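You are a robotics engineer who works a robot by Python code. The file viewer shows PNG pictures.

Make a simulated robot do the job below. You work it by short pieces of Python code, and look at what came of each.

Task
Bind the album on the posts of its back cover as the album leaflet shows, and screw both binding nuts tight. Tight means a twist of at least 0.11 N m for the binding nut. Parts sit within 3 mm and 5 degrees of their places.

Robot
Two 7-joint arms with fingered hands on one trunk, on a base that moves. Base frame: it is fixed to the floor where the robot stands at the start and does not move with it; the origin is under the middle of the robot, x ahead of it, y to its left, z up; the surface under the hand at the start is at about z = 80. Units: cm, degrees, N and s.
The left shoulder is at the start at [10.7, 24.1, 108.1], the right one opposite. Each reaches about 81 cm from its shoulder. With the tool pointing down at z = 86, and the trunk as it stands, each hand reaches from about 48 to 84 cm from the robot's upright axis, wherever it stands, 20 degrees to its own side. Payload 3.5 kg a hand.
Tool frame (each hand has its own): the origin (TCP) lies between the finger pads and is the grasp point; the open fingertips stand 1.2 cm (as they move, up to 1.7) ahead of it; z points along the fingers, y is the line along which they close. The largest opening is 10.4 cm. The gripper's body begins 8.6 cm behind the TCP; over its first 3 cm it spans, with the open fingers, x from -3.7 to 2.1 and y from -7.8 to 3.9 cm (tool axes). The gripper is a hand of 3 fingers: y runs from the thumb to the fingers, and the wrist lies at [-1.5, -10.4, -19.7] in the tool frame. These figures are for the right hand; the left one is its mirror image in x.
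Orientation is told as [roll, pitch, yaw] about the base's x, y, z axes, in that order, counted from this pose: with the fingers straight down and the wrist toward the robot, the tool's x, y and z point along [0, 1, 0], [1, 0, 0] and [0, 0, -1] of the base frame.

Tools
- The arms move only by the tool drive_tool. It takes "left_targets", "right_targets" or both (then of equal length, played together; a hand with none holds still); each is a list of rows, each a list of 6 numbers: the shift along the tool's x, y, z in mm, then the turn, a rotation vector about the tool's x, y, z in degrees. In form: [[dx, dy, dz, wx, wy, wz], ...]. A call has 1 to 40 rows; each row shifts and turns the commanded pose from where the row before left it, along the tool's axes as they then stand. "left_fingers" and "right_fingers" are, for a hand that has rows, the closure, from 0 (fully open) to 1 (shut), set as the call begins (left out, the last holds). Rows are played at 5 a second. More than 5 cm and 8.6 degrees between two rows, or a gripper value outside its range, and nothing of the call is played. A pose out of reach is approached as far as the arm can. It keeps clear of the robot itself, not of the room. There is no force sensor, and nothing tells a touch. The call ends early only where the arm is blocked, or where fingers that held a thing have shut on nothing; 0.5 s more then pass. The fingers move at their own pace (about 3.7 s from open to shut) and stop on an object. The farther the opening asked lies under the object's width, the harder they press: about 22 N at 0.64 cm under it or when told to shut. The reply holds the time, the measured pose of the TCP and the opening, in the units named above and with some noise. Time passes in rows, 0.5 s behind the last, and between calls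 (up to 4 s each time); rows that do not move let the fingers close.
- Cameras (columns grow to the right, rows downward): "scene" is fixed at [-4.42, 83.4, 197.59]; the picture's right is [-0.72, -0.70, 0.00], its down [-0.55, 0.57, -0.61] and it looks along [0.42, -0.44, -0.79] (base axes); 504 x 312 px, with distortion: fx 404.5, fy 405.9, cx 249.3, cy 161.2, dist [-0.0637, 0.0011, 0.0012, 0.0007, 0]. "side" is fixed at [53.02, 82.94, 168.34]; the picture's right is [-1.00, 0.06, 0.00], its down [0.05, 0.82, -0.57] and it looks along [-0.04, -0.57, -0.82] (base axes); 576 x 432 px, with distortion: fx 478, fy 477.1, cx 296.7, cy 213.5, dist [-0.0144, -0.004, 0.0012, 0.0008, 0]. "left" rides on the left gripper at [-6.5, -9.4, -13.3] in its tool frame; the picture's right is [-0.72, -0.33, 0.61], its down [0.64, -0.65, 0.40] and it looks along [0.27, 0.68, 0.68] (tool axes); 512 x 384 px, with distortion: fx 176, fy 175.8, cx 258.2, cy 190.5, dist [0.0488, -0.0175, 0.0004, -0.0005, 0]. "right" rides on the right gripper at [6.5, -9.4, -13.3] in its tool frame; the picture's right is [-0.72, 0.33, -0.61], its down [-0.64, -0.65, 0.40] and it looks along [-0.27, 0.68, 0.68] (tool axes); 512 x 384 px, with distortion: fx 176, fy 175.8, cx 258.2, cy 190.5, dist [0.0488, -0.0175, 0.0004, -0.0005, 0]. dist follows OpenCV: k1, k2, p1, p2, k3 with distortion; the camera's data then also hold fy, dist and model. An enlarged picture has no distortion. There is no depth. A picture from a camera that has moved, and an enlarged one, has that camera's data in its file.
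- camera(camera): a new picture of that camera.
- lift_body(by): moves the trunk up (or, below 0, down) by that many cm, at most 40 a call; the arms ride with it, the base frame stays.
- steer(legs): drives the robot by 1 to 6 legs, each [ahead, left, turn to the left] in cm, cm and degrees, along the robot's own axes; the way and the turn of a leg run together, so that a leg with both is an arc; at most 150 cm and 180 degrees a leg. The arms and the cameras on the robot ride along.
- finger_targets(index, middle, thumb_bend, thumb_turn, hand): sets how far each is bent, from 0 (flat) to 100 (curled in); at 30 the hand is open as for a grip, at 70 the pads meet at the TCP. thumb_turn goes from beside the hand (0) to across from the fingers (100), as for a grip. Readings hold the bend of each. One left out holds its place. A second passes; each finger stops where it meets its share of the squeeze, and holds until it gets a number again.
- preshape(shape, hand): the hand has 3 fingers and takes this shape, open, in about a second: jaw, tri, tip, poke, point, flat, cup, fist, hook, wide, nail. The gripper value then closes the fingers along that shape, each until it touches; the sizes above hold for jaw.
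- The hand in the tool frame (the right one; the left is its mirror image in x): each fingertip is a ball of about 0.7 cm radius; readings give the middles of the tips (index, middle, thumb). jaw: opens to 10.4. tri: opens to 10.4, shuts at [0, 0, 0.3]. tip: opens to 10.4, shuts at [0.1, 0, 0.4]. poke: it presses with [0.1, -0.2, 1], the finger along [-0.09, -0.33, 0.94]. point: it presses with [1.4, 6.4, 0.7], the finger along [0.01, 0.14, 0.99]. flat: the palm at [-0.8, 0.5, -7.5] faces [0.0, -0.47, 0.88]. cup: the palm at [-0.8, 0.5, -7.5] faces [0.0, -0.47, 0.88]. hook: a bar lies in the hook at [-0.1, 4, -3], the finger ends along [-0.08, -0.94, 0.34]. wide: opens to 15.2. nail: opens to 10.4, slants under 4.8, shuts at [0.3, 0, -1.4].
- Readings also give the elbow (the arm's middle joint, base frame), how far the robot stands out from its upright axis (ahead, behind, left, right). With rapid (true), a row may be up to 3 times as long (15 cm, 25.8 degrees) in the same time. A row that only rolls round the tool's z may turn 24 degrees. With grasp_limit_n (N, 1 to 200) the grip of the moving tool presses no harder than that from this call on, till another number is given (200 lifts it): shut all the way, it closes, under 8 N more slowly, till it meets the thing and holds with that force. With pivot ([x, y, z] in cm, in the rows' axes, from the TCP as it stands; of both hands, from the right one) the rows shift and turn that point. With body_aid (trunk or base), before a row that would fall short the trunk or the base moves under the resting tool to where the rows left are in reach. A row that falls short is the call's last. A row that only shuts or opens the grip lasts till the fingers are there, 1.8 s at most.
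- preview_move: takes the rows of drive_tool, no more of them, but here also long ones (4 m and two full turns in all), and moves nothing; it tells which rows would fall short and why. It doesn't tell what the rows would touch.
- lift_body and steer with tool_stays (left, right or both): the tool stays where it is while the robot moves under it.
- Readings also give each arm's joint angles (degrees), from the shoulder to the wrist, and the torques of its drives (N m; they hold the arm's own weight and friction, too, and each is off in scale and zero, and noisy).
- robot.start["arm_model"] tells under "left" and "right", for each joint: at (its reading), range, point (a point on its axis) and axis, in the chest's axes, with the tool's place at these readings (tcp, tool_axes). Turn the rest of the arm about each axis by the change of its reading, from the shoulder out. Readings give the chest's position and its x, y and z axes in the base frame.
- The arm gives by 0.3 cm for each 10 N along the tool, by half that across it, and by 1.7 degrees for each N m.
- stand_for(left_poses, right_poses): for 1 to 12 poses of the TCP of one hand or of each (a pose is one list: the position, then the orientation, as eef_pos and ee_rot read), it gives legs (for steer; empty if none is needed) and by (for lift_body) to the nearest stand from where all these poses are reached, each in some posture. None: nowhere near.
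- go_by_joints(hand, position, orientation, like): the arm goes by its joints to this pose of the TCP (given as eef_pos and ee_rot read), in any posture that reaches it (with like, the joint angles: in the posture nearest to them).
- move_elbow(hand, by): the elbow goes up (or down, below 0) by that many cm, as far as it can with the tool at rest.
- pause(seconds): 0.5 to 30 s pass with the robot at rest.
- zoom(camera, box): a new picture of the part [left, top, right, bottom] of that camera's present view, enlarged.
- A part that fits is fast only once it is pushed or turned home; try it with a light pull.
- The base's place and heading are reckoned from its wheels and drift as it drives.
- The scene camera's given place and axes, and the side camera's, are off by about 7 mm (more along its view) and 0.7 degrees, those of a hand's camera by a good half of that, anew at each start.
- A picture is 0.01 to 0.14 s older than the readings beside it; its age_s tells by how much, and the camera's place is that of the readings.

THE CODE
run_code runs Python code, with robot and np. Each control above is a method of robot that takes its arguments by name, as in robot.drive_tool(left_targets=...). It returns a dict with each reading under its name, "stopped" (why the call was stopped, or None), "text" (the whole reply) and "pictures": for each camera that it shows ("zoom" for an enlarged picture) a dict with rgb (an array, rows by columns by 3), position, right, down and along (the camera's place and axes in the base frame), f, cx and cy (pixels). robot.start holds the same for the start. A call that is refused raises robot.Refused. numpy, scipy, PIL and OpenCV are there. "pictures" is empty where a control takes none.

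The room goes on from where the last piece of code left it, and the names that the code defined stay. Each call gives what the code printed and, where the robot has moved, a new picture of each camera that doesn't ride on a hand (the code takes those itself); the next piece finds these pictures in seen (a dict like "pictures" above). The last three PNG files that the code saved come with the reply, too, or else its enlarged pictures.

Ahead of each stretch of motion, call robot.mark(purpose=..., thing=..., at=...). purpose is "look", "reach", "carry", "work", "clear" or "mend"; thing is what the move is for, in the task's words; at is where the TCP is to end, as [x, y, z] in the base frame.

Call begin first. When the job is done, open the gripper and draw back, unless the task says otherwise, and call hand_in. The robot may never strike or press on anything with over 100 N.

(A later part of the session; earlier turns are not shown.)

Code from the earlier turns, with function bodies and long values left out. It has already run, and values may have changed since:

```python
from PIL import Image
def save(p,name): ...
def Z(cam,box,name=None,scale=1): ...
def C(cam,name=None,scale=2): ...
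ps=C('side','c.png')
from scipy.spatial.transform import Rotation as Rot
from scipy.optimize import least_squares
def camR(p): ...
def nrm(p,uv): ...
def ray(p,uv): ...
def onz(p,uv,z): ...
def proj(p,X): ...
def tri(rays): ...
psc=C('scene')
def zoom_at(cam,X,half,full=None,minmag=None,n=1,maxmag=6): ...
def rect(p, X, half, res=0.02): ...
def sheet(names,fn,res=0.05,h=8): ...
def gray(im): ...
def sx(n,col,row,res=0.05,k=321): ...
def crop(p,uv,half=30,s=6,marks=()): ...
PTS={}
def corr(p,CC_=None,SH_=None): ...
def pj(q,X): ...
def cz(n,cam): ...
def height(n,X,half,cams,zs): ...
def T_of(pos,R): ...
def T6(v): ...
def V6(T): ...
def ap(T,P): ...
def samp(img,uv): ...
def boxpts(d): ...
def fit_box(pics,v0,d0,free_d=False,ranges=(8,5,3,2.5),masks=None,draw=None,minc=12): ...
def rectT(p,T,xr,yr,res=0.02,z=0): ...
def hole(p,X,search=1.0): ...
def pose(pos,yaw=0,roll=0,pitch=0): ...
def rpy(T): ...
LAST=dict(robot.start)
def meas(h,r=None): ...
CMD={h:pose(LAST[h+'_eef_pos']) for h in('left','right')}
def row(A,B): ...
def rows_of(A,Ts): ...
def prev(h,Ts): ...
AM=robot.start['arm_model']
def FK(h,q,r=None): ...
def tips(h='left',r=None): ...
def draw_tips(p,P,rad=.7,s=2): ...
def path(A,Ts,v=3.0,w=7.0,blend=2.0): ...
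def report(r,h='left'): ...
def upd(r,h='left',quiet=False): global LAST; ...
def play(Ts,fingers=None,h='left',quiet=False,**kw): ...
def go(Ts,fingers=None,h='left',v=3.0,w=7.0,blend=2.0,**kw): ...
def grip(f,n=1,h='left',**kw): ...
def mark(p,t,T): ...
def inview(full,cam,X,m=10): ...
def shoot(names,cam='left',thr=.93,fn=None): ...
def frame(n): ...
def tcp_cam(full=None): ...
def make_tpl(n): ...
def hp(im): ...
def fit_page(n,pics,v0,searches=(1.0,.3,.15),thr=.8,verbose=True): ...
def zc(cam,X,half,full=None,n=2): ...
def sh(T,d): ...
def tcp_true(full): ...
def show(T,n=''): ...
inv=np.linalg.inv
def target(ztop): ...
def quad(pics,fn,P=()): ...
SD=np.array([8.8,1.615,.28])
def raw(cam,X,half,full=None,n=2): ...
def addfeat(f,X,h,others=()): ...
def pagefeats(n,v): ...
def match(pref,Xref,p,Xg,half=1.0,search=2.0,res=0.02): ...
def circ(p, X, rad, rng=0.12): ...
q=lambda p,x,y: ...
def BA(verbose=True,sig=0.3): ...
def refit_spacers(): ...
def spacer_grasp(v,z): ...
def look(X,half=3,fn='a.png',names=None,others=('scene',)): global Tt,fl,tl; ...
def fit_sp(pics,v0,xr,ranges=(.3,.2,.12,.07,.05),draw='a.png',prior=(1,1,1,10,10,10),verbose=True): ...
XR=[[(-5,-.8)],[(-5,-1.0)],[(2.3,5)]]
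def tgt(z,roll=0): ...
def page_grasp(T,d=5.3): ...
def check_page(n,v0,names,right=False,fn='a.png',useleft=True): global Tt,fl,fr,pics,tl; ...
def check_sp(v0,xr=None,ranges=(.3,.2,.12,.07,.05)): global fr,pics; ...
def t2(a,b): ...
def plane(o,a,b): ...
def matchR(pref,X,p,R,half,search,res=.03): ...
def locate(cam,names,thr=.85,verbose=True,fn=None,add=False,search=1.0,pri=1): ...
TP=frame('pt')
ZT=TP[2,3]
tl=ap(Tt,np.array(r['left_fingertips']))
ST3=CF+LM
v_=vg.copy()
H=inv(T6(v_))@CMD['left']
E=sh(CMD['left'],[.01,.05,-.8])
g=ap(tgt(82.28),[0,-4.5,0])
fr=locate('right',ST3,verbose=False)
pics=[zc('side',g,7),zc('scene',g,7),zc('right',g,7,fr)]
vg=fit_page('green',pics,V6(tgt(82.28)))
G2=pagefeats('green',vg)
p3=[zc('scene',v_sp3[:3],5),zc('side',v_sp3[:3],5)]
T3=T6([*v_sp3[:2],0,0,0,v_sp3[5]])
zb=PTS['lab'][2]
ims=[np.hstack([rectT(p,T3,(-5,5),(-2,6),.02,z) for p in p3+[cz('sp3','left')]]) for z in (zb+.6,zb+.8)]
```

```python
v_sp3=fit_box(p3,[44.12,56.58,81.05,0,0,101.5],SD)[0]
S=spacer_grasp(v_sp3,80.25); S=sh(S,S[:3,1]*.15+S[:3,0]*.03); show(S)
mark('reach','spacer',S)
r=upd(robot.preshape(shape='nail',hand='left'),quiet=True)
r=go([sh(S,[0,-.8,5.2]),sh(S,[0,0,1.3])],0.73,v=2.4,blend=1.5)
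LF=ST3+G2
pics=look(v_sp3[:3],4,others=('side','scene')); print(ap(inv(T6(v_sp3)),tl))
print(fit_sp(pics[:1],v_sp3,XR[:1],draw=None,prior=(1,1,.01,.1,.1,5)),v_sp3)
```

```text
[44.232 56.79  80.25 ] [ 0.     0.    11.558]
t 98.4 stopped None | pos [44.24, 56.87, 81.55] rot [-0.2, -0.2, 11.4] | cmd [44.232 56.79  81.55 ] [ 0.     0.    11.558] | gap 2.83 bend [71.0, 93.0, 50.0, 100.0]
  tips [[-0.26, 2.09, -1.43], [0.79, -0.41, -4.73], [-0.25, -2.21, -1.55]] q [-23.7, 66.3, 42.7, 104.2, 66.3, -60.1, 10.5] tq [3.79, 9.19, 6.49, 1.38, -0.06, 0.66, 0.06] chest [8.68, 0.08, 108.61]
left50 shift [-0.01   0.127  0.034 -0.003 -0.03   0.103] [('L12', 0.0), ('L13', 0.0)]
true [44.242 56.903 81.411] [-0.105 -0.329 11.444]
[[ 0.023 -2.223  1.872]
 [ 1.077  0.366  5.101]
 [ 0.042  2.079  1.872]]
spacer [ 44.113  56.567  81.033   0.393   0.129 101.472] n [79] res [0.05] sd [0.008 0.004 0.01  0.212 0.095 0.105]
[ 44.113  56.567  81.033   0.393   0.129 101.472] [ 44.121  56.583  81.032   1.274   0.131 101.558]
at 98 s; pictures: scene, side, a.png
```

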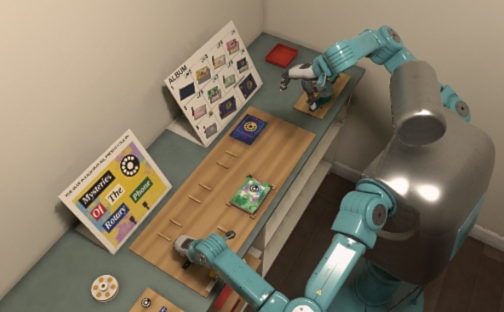

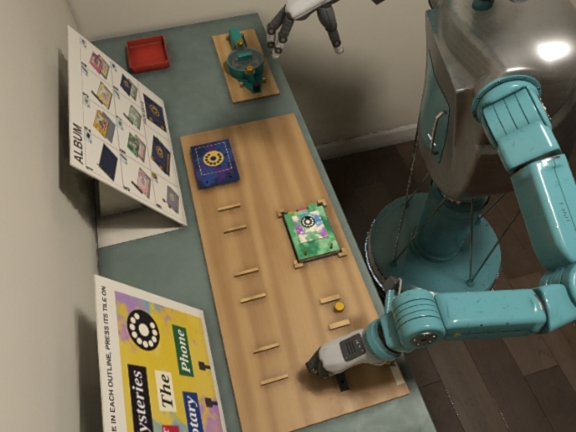

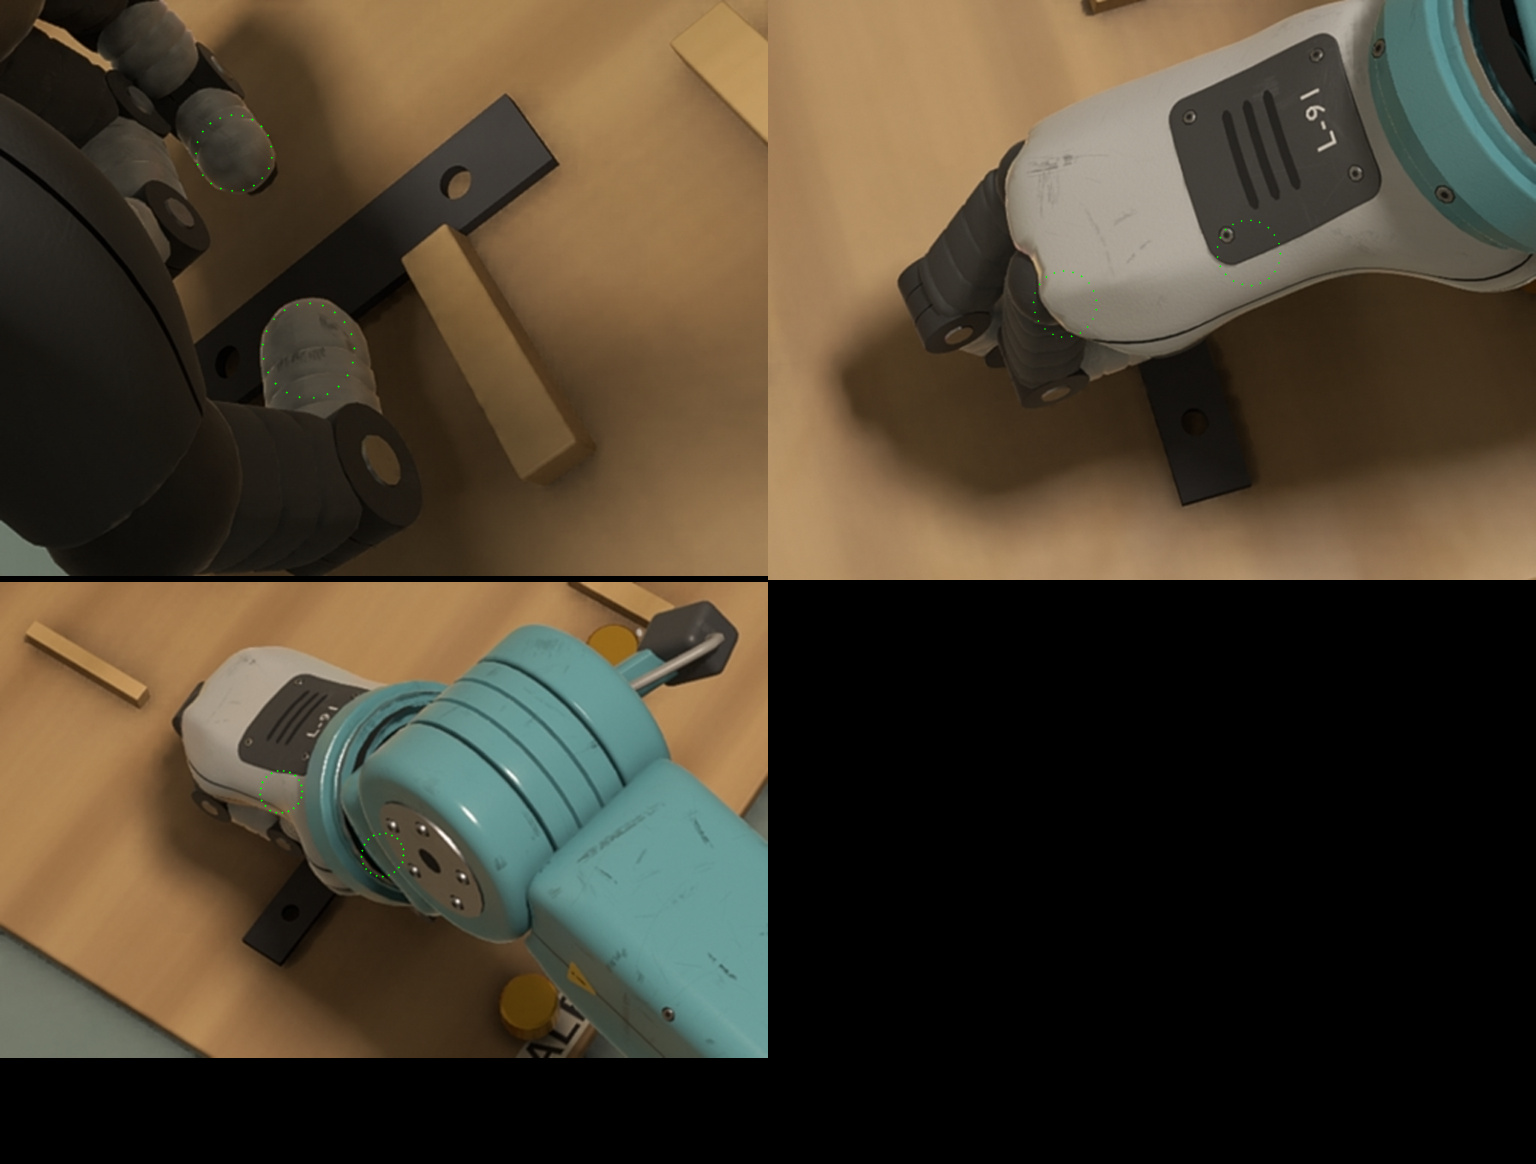

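```python
S=sh(S,S[:3,1]*.25+S[:3,0]*-.03)
r=go([sh(S,[0,0,.5]),S],v=1.0,blend=.2)
S=sh(S,[0,0,-.04])
r=play([S,S,S],1,grasp_limit_n=5)
pics=look(v_sp3[:3],3,others=('scene',)); print(ap(inv(T6(v_sp3)),tl))
```

```text
t 99.5 stopped None | pos [44.52, 56.85, 80.05] rot [-0.2, -0.3, 11.4] | cmd [44.483 56.81  80.25 ] [ 0.     0.    11.558] | gap 2.83 bend [71.0, 93.0, 50.0, 100.0]
  tips [[-0.26, 2.09, -1.43], [0.79, -0.41, -4.73], [-0.25, -2.21, -1.55]] q [-25.1, 67.4, 40.8, 103.3, 66.1, -56.6, 11.6] tq [2.91, 9.02, 6.34, 1.26, -0.07, 0.6, 0.01] chest [8.76, -0.02, 108.57]
t 101.5 stopped None | pos [44.5, 56.84, 80.08] rot [-0.1, -0.3, 11.4] | cmd [44.483 56.81  80.21 ] [ 0.     0.    11.558] | gap 1.03 bend [74.0, 98.0, 50.0, 100.0]
  tips [[-0.38, 1.24, -1.29], [0.82, -0.36, -5.5], [-0.29, -1.53, -1.53]] q [-25.1, 67.4, 40.8, 103.3, 66.1, -56.6, 11.6] tq [3.31, 8.74, 5.84, 1.05, 0.05, 0.58, 0.09] chest [8.75, -0.03, 108.57]
left51 shift [-0.047  0.057 -0.047  0.01   0.038  0.058] [('L12', 0.0), ('L13', 0.0)]
true [44.508 56.876 80.158] [-0.089 -0.363 11.456]
[[-0.172 -1.66   0.462]
 [ 1.027  0.058  4.625]
 [-0.078  1.116  0.622]]
at 102 s; pictures: scene, side, a.png
```

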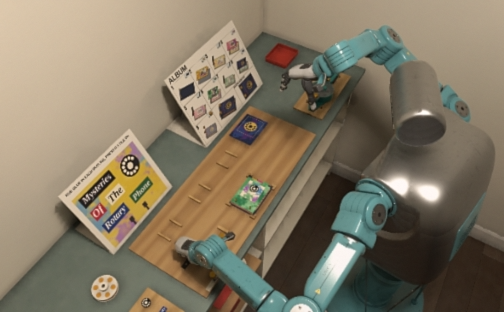

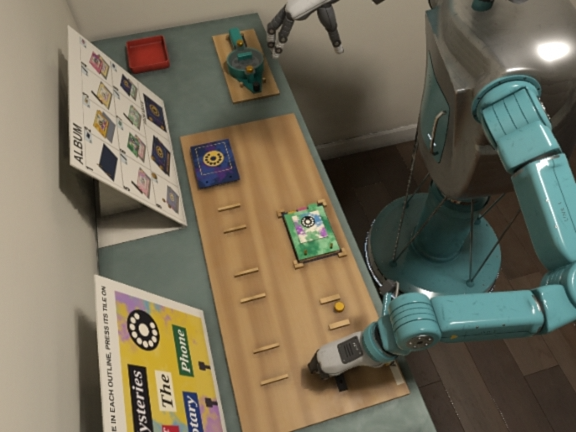

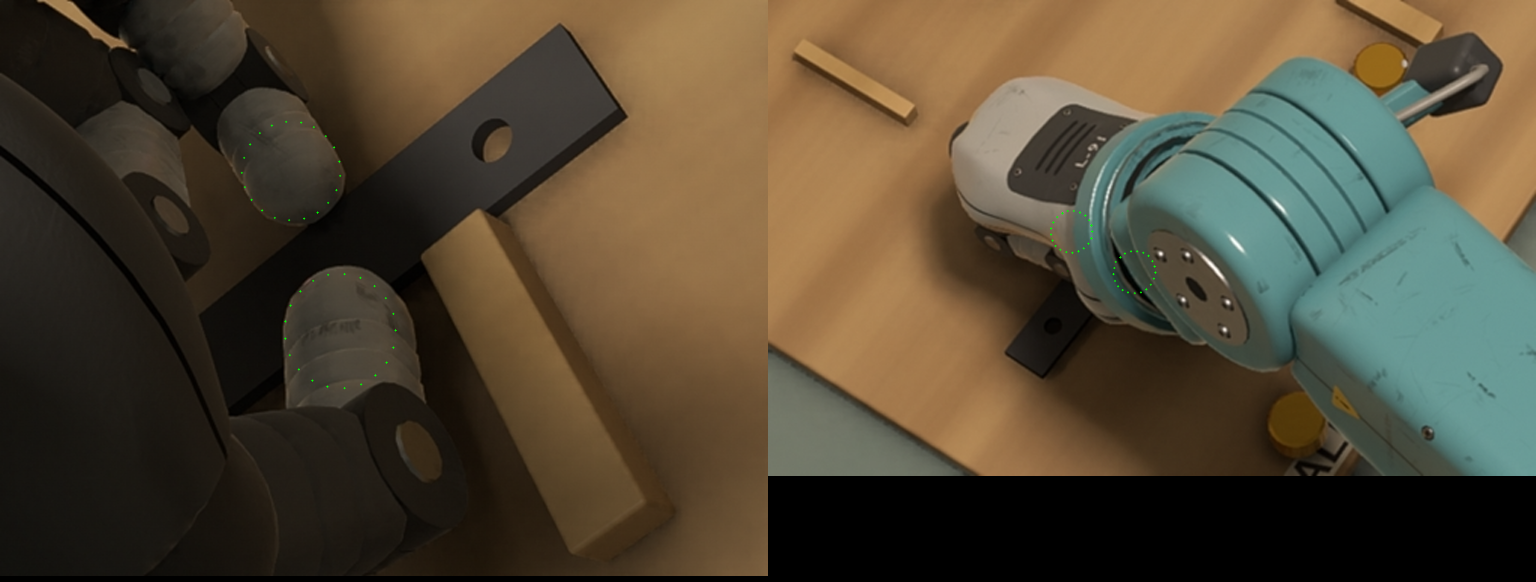

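```python
E=pose([45.74,32.62,ZT-.1],-77.5)
mark('carry','spacer',sh(E,[0,0,-1.7]))
up=[sh(S,[z*.08,0,z]) for z in(.6,1.4,2.2)]
Ts=up+path(up[-1],[pose([44.9,54.5,84.4],5),sh(E,[0,0,1.3]),E],v=2.2,w=6.5,blend=1.2)
r=play(Ts)
vs=check_sp(V6(tgt(ZT+.75,-1))); print(V6(TP))
```

```text
t 105.9 stopped None | pos [45.79, 32.7, 83.47] rot [0.2, -0.2, -77.7] | cmd [45.74  32.62  83.655] [  0.    0.  -77.5] | gap 0.98 bend [74.0, 99.0, 50.0, 100.0]
  tips [[-0.38, 1.24, -1.29], [0.88, -0.33, -5.71], [-0.29, -1.53, -1.53]] q [-35.2, 108.2, 30.9, 105.9, 134.8, -49.3, -72.0] tq [8.92, 5.44, 5.69, -0.67, 0.39, 0.16, 0.1] chest [8.75, -0.02, 108.61]
left52 shift [-0.029  0.039 -0.002  0.06   0.015 -0.019] [('L2', 0.1), ('L7', 0.6), ('L8', 0.2), ('L9', 0.1), ('g2_2', 0.1), ('g2_3', 0.0)]
true [45.806 32.534 83.536] [  0.205  -0.31  -77.725]
spacer [45.496 32.68  84.394  0.206 -2.194 12.202] n [81, 61, 43, 55] res [0.06, 0.1, 0.1, 0.15] sd [0.002 0.004 0.006 0.161 0.113 0.066]
[45.518 32.787 83.755  0.     0.    12.822]
at 106 s; pictures: scene, side, a.png
```

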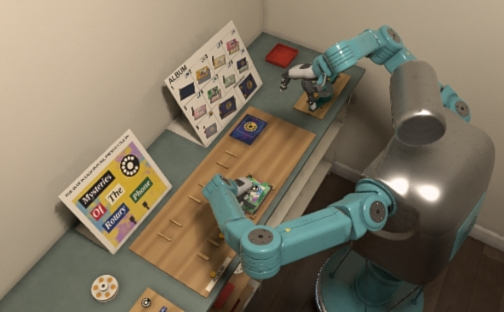

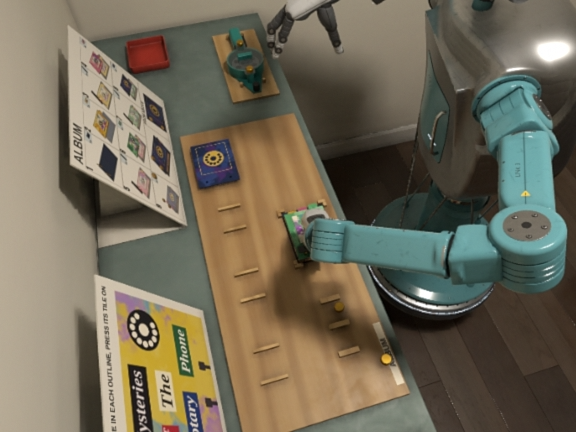

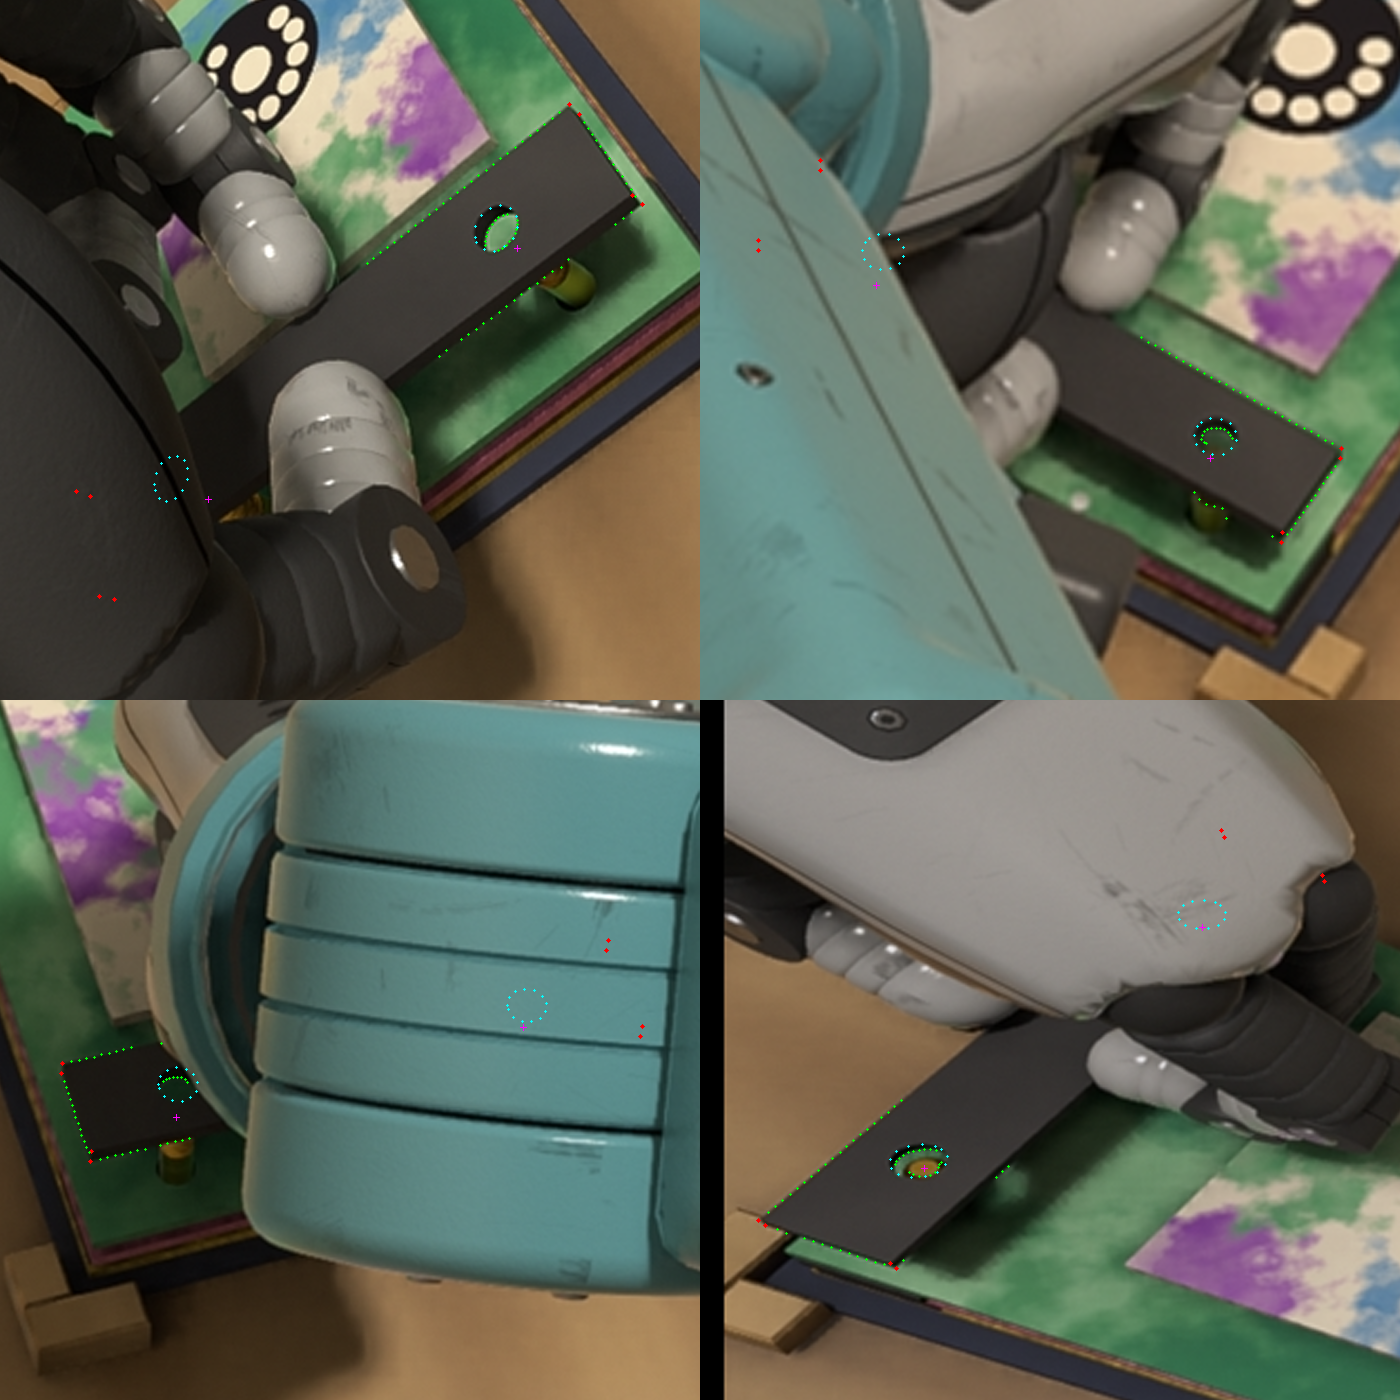

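```python
v_=vs.copy(); v_[4]*=.7; v_[1]+=.015
H=inv(T6(v_))@CMD['left']; ro=vs[3]
r=play([tgt(ZT+z,ro)@H for z in(.55,.45,.33,.18,0,-.25)],quiet=True)
vs=check_sp(V6(tgt(ZT-.25,ro))); print(V6(TP))
```

```text
left54 shift [-0.072 -0.015  0.124  0.064  0.174  0.036] [('fr3', 0.2), ('L1', 0.3), ('L2', 0.5), ('L7', 0.5), ('L8', 0.2), ('L9', 0.0), ('L10', 0.2), ('g2_2', 0.3), ('g2_3', 0.2)]
true [45.777 32.707 82.704] [ -1.61    0.142 -76.931]
spacer [45.505 32.806 83.536  2.548 -1.188 13.105] n [55, 56, 35, 53] res [0.06, 0.18, 0.16, 0.15] sd [0.002 0.005 0.007 0.34  0.133 0.077]
[45.518 32.787 83.755  0.     0.    12.822]
at 107 s; pictures: scene, side, a.png
```

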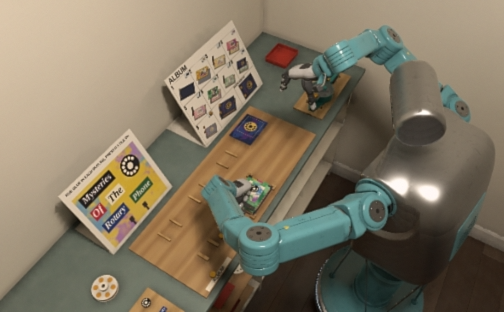

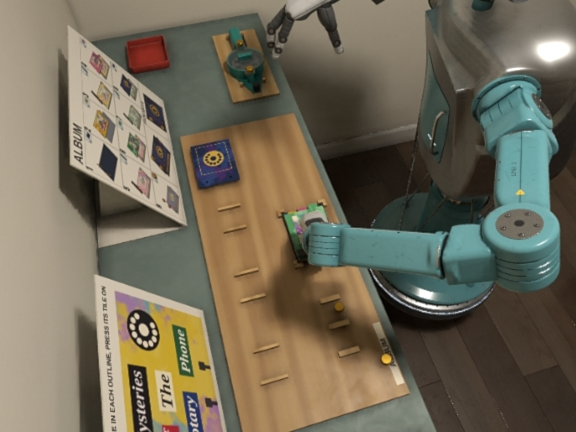

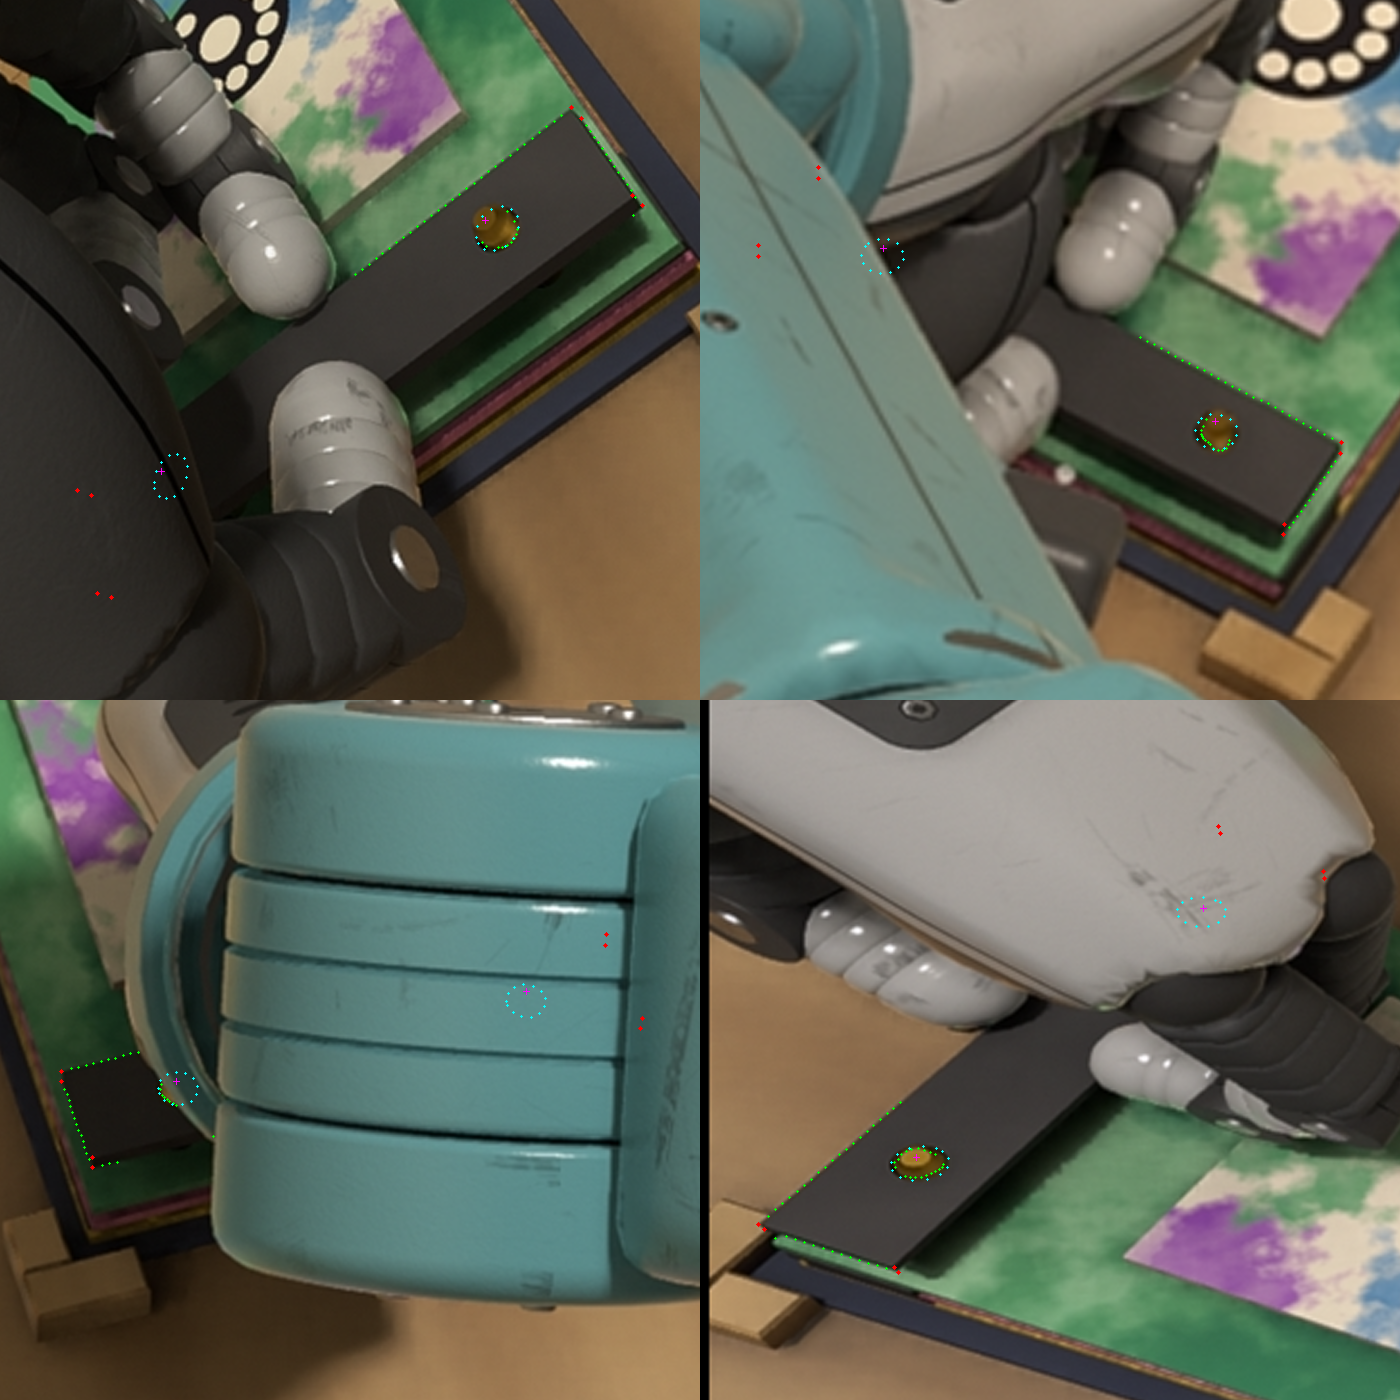

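```python
E=sh(CMD['left'],[.01,-.01,82.84-83.536])
r=go(E,v=.5,quiet=True)
mark('clear','spacer',sh(E,[0,0,5]))
r=grip(.73,1,quiet=True)
r=go(pose(E[:3,3]+[0,0,5.0],-77.5),v=2)
vs=check_sp(V6(tgt(82.6)))
RNG=np.array(AM['left']['range'])
AXS=np.array(AM['left']['axis']);AXS/=np.linalg.norm(AXS,axis=1)[:,None];PNT=np.array(AM['left']['point']);QAT=np.array(AM['left']['at'])
u_,_,vt_=np.linalg.svd(np.array(AM['left']['tool_axes']).T); TOOL=T_of(AM['left']['tcp'],u_@vt_)
def fk(q):
    Rs=Rot.from_rotvec(AXS*np.radians(q-QAT)[:,None]).as_matrix(); R=np.eye(3);t=np.zeros(3)
    for i in range(7): t=t+R@(PNT[i]-Rs[i]@PNT[i]); R=R@Rs[i]
    return T_of(t,R)@TOOL
def ik(T,chest,q0,m=3):
    D=inv(chest)@T
    def res(q):
        F=fk(q); return np.r_[F[:3,3]-D[:3,3],Rot.from_matrix(F[:3,:3].T@D[:3,:3]).as_rotvec(degrees=True)*.3,(q-q0)*.002]
    s=least_squares(res,np.clip(q0,RNG[:,0]+m+.1,RNG[:,1]-m-.1),bounds=(RNG[:,0]+m,RNG[:,1]-m),max_nfev=60); return s.x,np.linalg.norm(s.fun[:6])
def chest(a=0,l=0,t=0): return T6([a,l,0,0,0,t])@T_of(LAST['chest position'],Rot.from_matrix(np.array(LAST['chest axes']).T).as_matrix())
Tc=frame('cover'); GC=page_grasp(Tc,5.4); PC_=tgt(83)@inv(Tc)@GC
for a,l,t in [(0,0,0),(0,0,-10),(0,0,-15),(0,0,-20),(0,0,-25),(0,-5,-10),(0,-8,-5),(0,-10,0),(0,-14,0),(0,-6,-15),(0,-10,-10),(3,-10,0)]:
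    ch=chest(a,l,t); o=[ik(T,ch,np.array(q0,float)) for T,q0 in((GC,[-55,140,52,96,60,-53,88]),(PC_,[-42,116,40,139,45,-68,100]),(sh(PC_,[0,0,3]),[-42,116,40,139,45,-68,100]))]
    print((a,l,t),[(q.round(0).tolist(),round(e,2)) for q,e in o])
```

```text
t 111.1 stopped None | pos [45.73, 32.74, 87.06] rot [-0.3, -0.3, -77.3] | cmd [45.754 32.7   87.064] [  0.    0.  -77.5] | gap 2.9 bend [71.0, 93.0, 50.0, 100.0]
  tips [[-0.2, 2.2, -1.38], [0.89, -0.44, -4.76], [-0.26, -2.12, -1.45]] q [-29.4, 107.1, 31.5, 106.3, 134.3, -54.7, -67.7] tq [8.46, 7.02, 6.33, -1.59, 0.59, 0.1, 0.03] chest [8.75, -0.02, 108.61]
left56 shift [ 0.039 -0.096 -0.093  0.095 -0.056  0.115] [('L8', 0.1), ('L9', 0.1), ('g2_0', 0.1), ('g2_1', 0.2), ('g2_2', 0.3), ('g2_3', 0.2), ('g2_4', 0.2)]
true [45.805 32.662 87.044] [ -0.171  -0.399 -77.285]
spacer [45.522 32.841 82.587  1.297  0.341 12.701] n [57, 49, 35, 48] res [0.1, 0.13, 0.06, 0.42] sd [0.003 0.007 0.013 0.204 0.231 0.125]
(0, 0, 0) [([-63.0, 144.0, 61.0, 101.0, 49.0, -44.0, 99.0], np.float64(9.58)), ([-45.0, 119.0, 40.0, 139.0, 42.0, -68.0, 102.0], np.float64(0.0)), ([-39.0, 117.0, 42.0, 140.0, 49.0, -69.0, 98.0], np.float64(0.0))]
(0, 0, -10) [([-63.0, 144.0, 60.0, 97.0, 55.0, -58.0, 98.0], np.float64(3.19)), ([-24.0, 95.0, 24.0, 141.0, 46.0, -73.0, 86.0], np.float64(1.68)), ([-19.0, 94.0, 27.0, 141.0, 55.0, -77.0, 81.0], np.float64(1.96))]
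(0, 0, -15) [([-63.0, 144.0, 59.0, 95.0, 58.0, -66.0, 99.0], np.float64(0.24)), ([-30.0, 76.0, 37.0, 141.0, 49.0, -81.0, 70.0], np.float64(2.62)), ([-24.0, 76.0, 40.0, 141.0, 56.0, -87.0, 67.0], np.float64(2.87))]
(0, 0, -20) [([-57.0, 138.0, 50.0, 100.0, 58.0, -64.0, 104.0], np.float64(0.0)), ([-37.0, 62.0, 50.0, 141.0, 51.0, -83.0, 59.0], np.float64(3.31)), ([-29.0, 63.0, 52.0, 141.0, 58.0, -91.0, 57.0], np.float64(3.55))]
(0, 0, -25) [([-54.0, 129.0, 47.0, 106.0, 56.0, -66.0, 105.0], np.float64(0.0)), ([-44.0, 51.0, 61.0, 141.0, 54.0, -81.0, 51.0], np.float64(3.7)), ([-36.0, 52.0, 64.0, 141.0, 60.0, -92.0, 49.0], np.float64(3.94))]
(0, -5, -10) [([-63.0, 144.0, 58.0, 93.0, 58.0, -61.0, 94.0], np.float64(0.47)), ([-44.0, 77.0, 48.0, 141.0, 44.0, -73.0, 69.0], np.float64(0.57)), ([-38.0, 76.0, 51.0, 141.0, 52.0, -79.0, 64.0], np.float64(0.88))]
(0, -8, -5) [([-63.0, 144.0, 59.0, 93.0, 57.0, -55.0, 91.0], np.float64(1.94)), ([-44.0, 83.0, 47.0, 137.0, 44.0, -68.0, 69.0], np.float64(0.0)), ([-41.0, 82.0, 51.0, 138.0, 50.0, -73.0, 65.0], np.float64(0.0))]
(0, -10, 0) [([-63.0, 144.0, 59.0, 94.0, 55.0, -48.0, 90.0], np.float64(4.08)), ([-39.0, 93.0, 40.0, 132.0, 46.0, -62.0, 71.0], np.float64(0.0)), ([-36.0, 92.0, 44.0, 133.0, 52.0, -66.0, 67.0], np.float64(0.0))]
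(0, -14, 0) [([-63.0, 144.0, 58.0, 90.0, 58.0, -49.0, 85.0], np.float64(2.16)), ([-42.0, 86.0, 45.0, 128.0, 50.0, -60.0, 59.0], np.float64(0.0)), ([-39.0, 85.0, 49.0, 129.0, 55.0, -65.0, 55.0], np.float64(0.0))]
(0, -6, -15) [([-57.0, 137.0, 50.0, 99.0, 58.0, -60.0, 98.0], np.float64(0.0)), ([-51.0, 63.0, 59.0, 141.0, 47.0, -72.0, 58.0], np.float64(0.9)), ([-44.0, 63.0, 62.0, 141.0, 54.0, -79.0, 54.0], np.float64(1.2))]
(0, -10, -10) [([-58.0, 140.0, 50.0, 95.0, 59.0, -56.0, 93.0], np.float64(0.0)), ([-53.0, 68.0, 59.0, 137.0, 46.0, -67.0, 58.0], np.float64(0.0)), ([-49.0, 68.0, 63.0, 138.0, 52.0, -73.0, 54.0], np.float64(0.0))]
(3, -10, 0) [([-63.0, 144.0, 60.0, 98.0, 54.0, -54.0, 92.0], np.float64(2.74)), ([-43.0, 86.0, 45.0, 138.0, 44.0, -66.0, 68.0], np.float64(0.0)), ([-40.0, 85.0, 49.0, 139.0, 51.0, -70.0, 64.0], np.float64(0.0))]
at 111 s; pictures: scene, side, a.png
```

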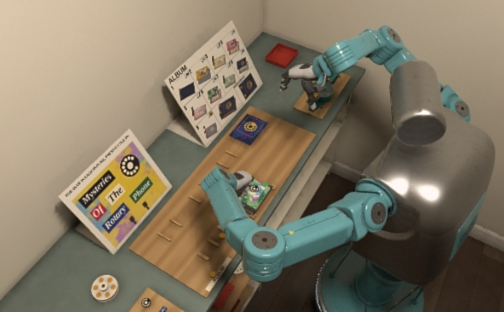

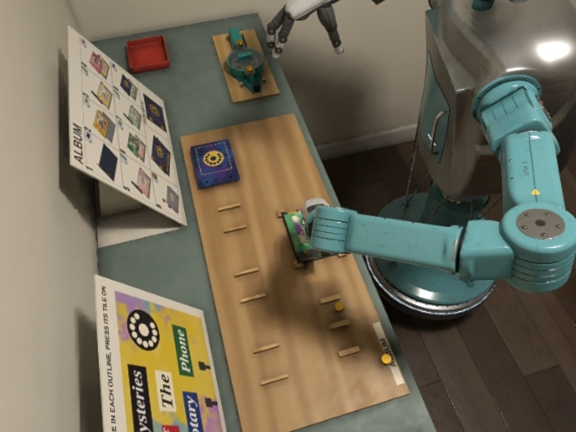

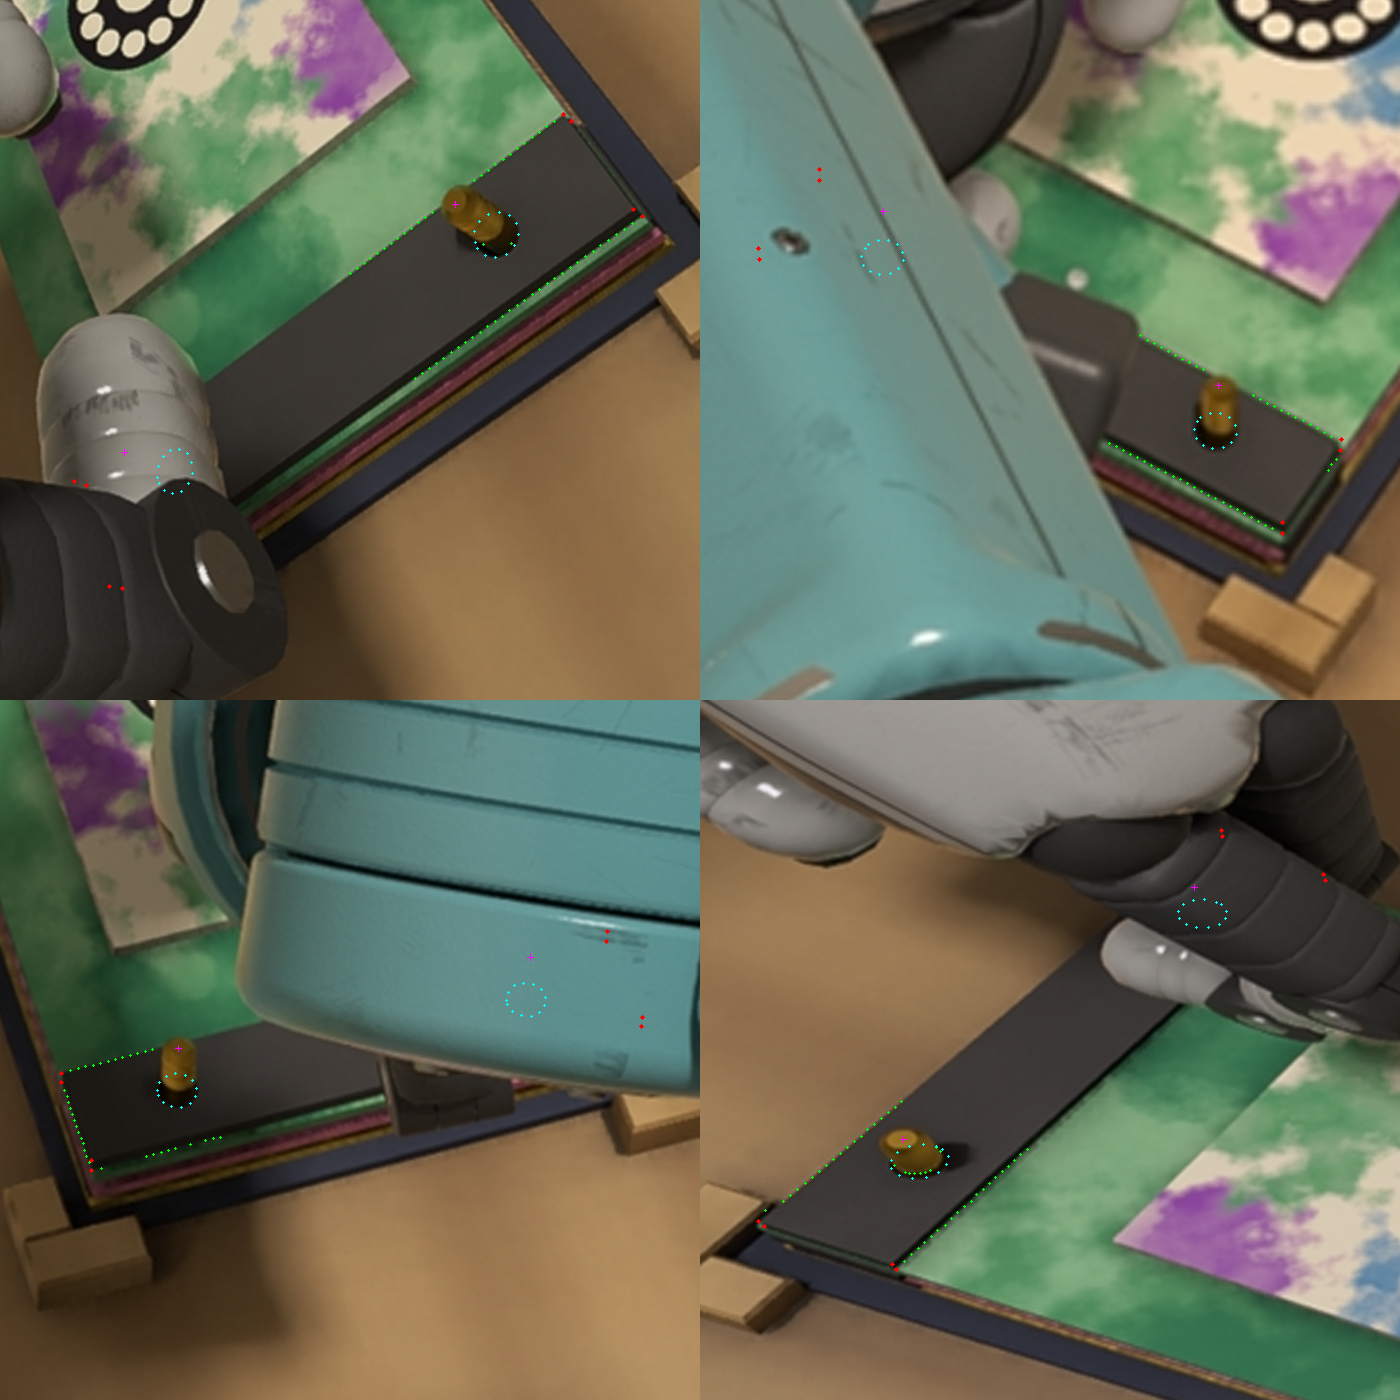

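```python
cs_=corr({**ps,'cam':'side'}); cc_=corr({**psc,'cam':'scene'})
print('wall foot',onz(cs_,(325,160),0),onz(cs_,(410,141),0),onz(cc_,(345,178),0))
p1=zc('scene',[35.4,56.2,82],2);p2=zc('side',[35.4,56.2,82],2); zn=PTS['nut1'][2]
for p in(p1,p2): print('nut2',circ(p,[35.4,56.3,zn],.85,.3))
quad([p1,p2],'a.png')
def seq(ch,Ts,q0):
    out=[];q=np.array(q0,float)
    for T in Ts: q,e=ik(T,ch,q,2); out.append(round(float(e),1))
    return out
for a,l,t in [(0,-10,-10),(0,-14,-8),(-2,-14,-12),(0,-18,-4),(0,-22,0),(-4,-12,-16)]:
    ch=chest(a,l,t); print((a,l,t),'cover',seq(ch,[GC,sh(GC,[0,0,5])],[-55,140,52,96,60,-53,88]),ik(GC,ch,np.array([-55,140,52,96,60,-53,88.]))[0].round(0),'place',seq(ch,[PC_,sh(PC_,[0,0,3])],[-42,90,40,139,45,-68,70]),
      'nut1',seq(ch,[pose([42.5,45.3,82],y) for y in(0,40,80,120)],[-24,66,42,104,66,-60,10]),'nut2',seq(ch,[pose([35.4,56.3,82],y) for y in(0,40,80,120)],[-24,66,42,104,66,-60,10]))
    for n in('ptF','ptN'):
        print('   ',n,seq(ch,[pose(PTS[n]+[0,0,.4],y) for y in range(0,161,20)],[-42,90,40,139,45,-68,70]),seq(ch,[pose(PTS[n]+[0,0,.4],y) for y in range(0,-221,-20)],[-42,90,40,139,45,-68,70]))
```

```text
wall foot [ 30.764 -63.221   0.   ] [-11.096 -72.605   0.   ] [ 50.595 -58.94    0.   ]
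nut2 (array([35.191, 56.082, 82.064]), np.float64(0.856510877992817))
nut2 (array([35.203, 56.08 , 82.064]), np.float64(0.862800959673722))
(0, -10, -10) cover [0.0, 0.0] [-58. 140.  50.  95.  59. -56.  93.] place [0.0, 0.0] nut1 [0.0, 0.0, 0.0, 0.0] nut2 [0.0, 0.0, 0.0, 0.0]
    ptF [0.0, 0.0, 0.0, 0.0, 0.0, 0.0, 0.0, 0.0, 0.0] [0.0, 0.0, 0.0, 0.0, 0.0, 0.0, 0.0, 0.0, 0.0, 0.0, 1.2, 4.0]
    ptN [0.0, 0.0, 0.0, 0.0, 0.0, 0.0, 0.0, 0.0, 0.0] [0.0, 0.0, 0.0, 0.0, 0.0, 0.0, 0.0, 0.0, 0.0, 0.0, 0.0, 2.2]
(0, -14, -8) cover [0.0, 0.0] [-58. 138.  50.  94.  60. -53.  88.] place [0.0, 0.0] nut1 [0.0, 0.0, 0.0, 0.0] nut2 [0.0, 0.0, 0.0, 0.0]
    ptF [0.0, 0.0, 0.0, 0.0, 0.0, 0.0, 0.0, 0.0, 0.0] [0.0, 0.0, 0.0, 0.0, 0.0, 0.0, 0.0, 0.0, 0.0, 0.2, 2.9, 5.5]
    ptN [0.0, 0.0, 0.0, 0.0, 0.0, 0.0, 0.0, 0.4, 0.0] [0.0, 0.0, 0.0, 0.0, 0.0, 0.0, 0.0, 0.0, 0.0, 0.0, 1.1, 3.8]
(-2, -14, -12) cover [0.0, 0.0] [-57. 133.  48.  92.  60. -52.  86.] place [0.0, 0.0] nut1 [0.0, 0.0, 0.0, 0.0] nut2 [0.0, 0.0, 0.0, 0.0]
    ptF [0.0, 0.0, 0.0, 0.0, 0.0, 0.0, 0.0, 0.0, 0.0] [0.0, 0.0, 0.0, 0.0, 0.0, 0.0, 0.0, 0.0, 0.0, 0.8, 3.4, 5.9]
    ptN [0.0, 0.0, 0.0, 0.0, 0.0, 0.0, 1.0, 0.0, 0.0] [0.0, 0.0, 0.0, 0.0, 0.0, 0.0, 0.0, 0.0, 0.0, 0.0, 1.6, 4.3]
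(0, -18, -4) cover [0.0, 0.0] [-59. 140.  50.  89.  62. -49.  82.] place [0.0, 0.0] nut1 [0.0, 0.0, 0.0, 0.0] nut2 [0.0, 0.0, 0.0, 0.0]
    ptF [0.0, 0.0, 0.0, 0.0, 0.0, 0.0, 0.0, 0.0, 0.0] [0.0, 0.0, 0.0, 0.0, 0.0, 0.0, 0.0, 0.0, 0.1, 2.1, 4.6, 6.9]
    ptN [0.0, 0.0, 0.0, 0.0, 0.0, 0.0, 0.0, 0.0, 0.0] [0.0, 0.0, 0.0, 0.0, 0.0, 0.0, 0.0, 0.0, 0.0, 0.0, 2.8, 5.3]
(0, -22, 0) cover [0.0, 0.0] [-61. 142.  52.  83.  66. -45.  75.] place [0.0, 0.0] nut1 [0.0, 0.0, 0.0, 0.0] nut2 [0.0, 0.0, 0.0, 0.0]
    ptF [0.0, 0.0, 0.0, 0.0, 0.0, 0.0, 0.0, 0.0, 0.0] [0.0, 0.0, 0.0, 0.0, 0.0, 0.5, 1.1, 1.3, 2.1, 4.0, 6.3, 8.2]
    ptN [0.0, 0.0, 0.0, 0.0, 0.0, 0.0, 0.0, 0.0, 0.0] [0.0, 0.0, 0.0, 0.0, 0.0, 0.0, 0.0, 0.0, 0.0, 1.8, 4.5, 6.7]
(-4, -12, -16) cover [0.0, 0.0] [-56. 131.  48.  91.  61. -52.  86.] place [0.0, 0.0] nut1 [0.0, 0.0, 0.0, 0.0] nut2 [0.0, 0.0, 0.0, 0.0]
    ptF [0.0, 0.0, 0.0, 0.0, 0.0, 0.0, 0.0, 0.0, 0.0] [0.0, 0.0, 0.0, 0.0, 0.0, 0.0, 0.0, 0.0, 0.0, 0.6, 3.2, 5.8]
    ptN [0.0, 0.0, 0.0, 0.0, 0.0, 0.0, 1.4, 2.0, 0.0] [0.0, 0.0, 0.0, 0.0, 0.0, 0.0, 0.0, 0.0, 0.0, 0.0, 1.4, 4.1]
at 111 s; pictures: a.png
```

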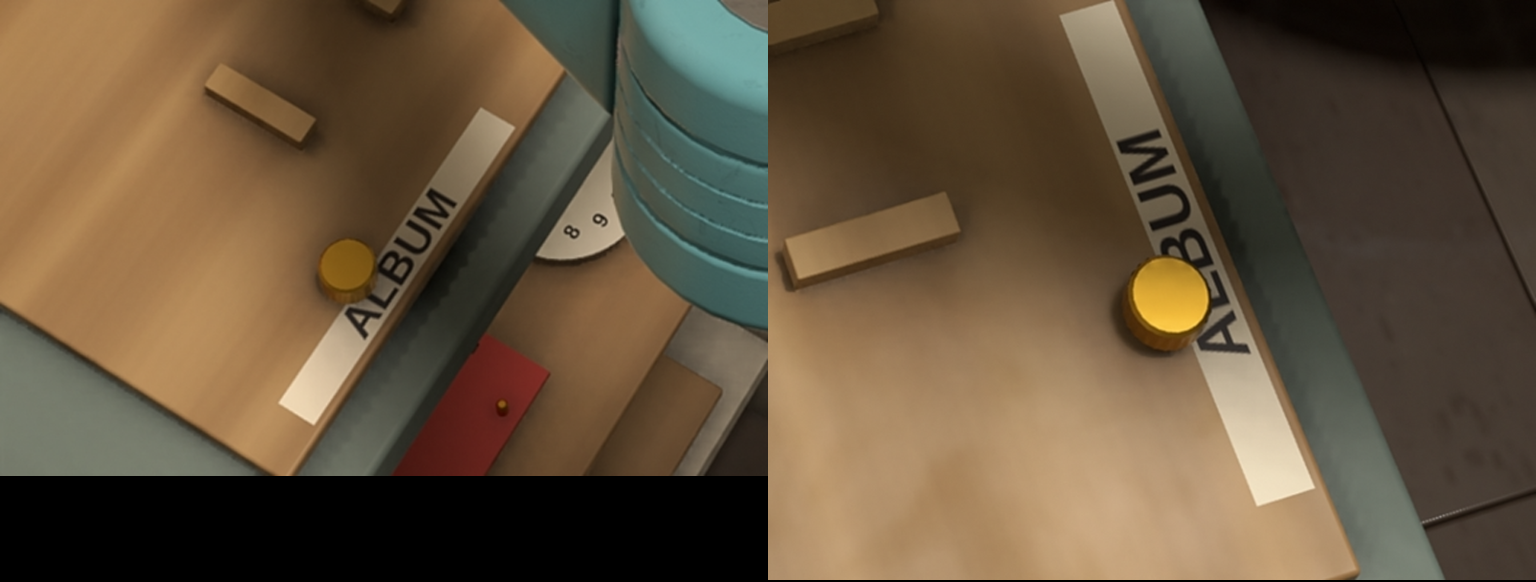

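```python
PTS['nut2']=np.array([35.197,56.081,zn])
mark('reach','front cover',GC)
r=upd(robot.steer(legs=[[1.0,-11.0,-10.0]])); print(r['robot x, y, heading'],r['right_eef_pos'],r['stands out'])
fl=locate('left',LF,search=2.0,pri=10,fn='a.png'); Tt=tcp_true(fl); show(Tt,'true'); show(tcp_cam(fl),'rep')
fr=locate('right',LF,search=2.0,pri=10,fn='b.png')
```

```text
t 112.8 stopped None | pos [50.7, 13.57, 86.93] rot [0.1, 0.1, -87.1] | cmd [45.754 32.7   87.064] [  0.    0.  -77.5] | gap 2.9 bend [71.0, 93.0, 50.0, 100.0]
  tips [[-0.2, 2.2, -1.38], [0.89, -0.44, -4.76], [-0.26, -2.12, -1.45]] q [-29.2, 107.2, 31.4, 106.5, 133.9, -54.6, -67.3] tq [8.51, 6.45, 6.18, -1.24, 0.49, 0.15, 0.01] chest [8.67, -12.36, 108.65]
[0.28, -10.73, -9.7] [47.47, -11.03, 113.2] [54.2, 24.0, 59.5, 29.7]
left58 shift [-0.083 -0.126  0.021 -0.039 -0.007 -0.052] [('fr1', 0.0), ('g2_2', 0.0)]
true [50.735 13.417 87.002] [  0.019  -0.104 -87.248]
rep [50.815 13.546 86.982] [  0.013  -0.065 -87.196]
right59 shift [-0.077 -0.169  0.133 -0.021  0.131 -0.081] [('dial_c', 0.0), ('fr1', 0.1), ('fr2', 0.1), ('fr3', 0.1), ('fr4', 0.2), ('L1', 0.4), ('L2', 0.1), ('L3', 0.1), ('L4', 0.2), ('L5', 0.0), ('L6', 0.1), ('L7', 0.4), ('L8', 0.3), ('L9', 0.3), ('L10', 0.2)]
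at 113 s; pictures: scene, side, a.png, b.png
```

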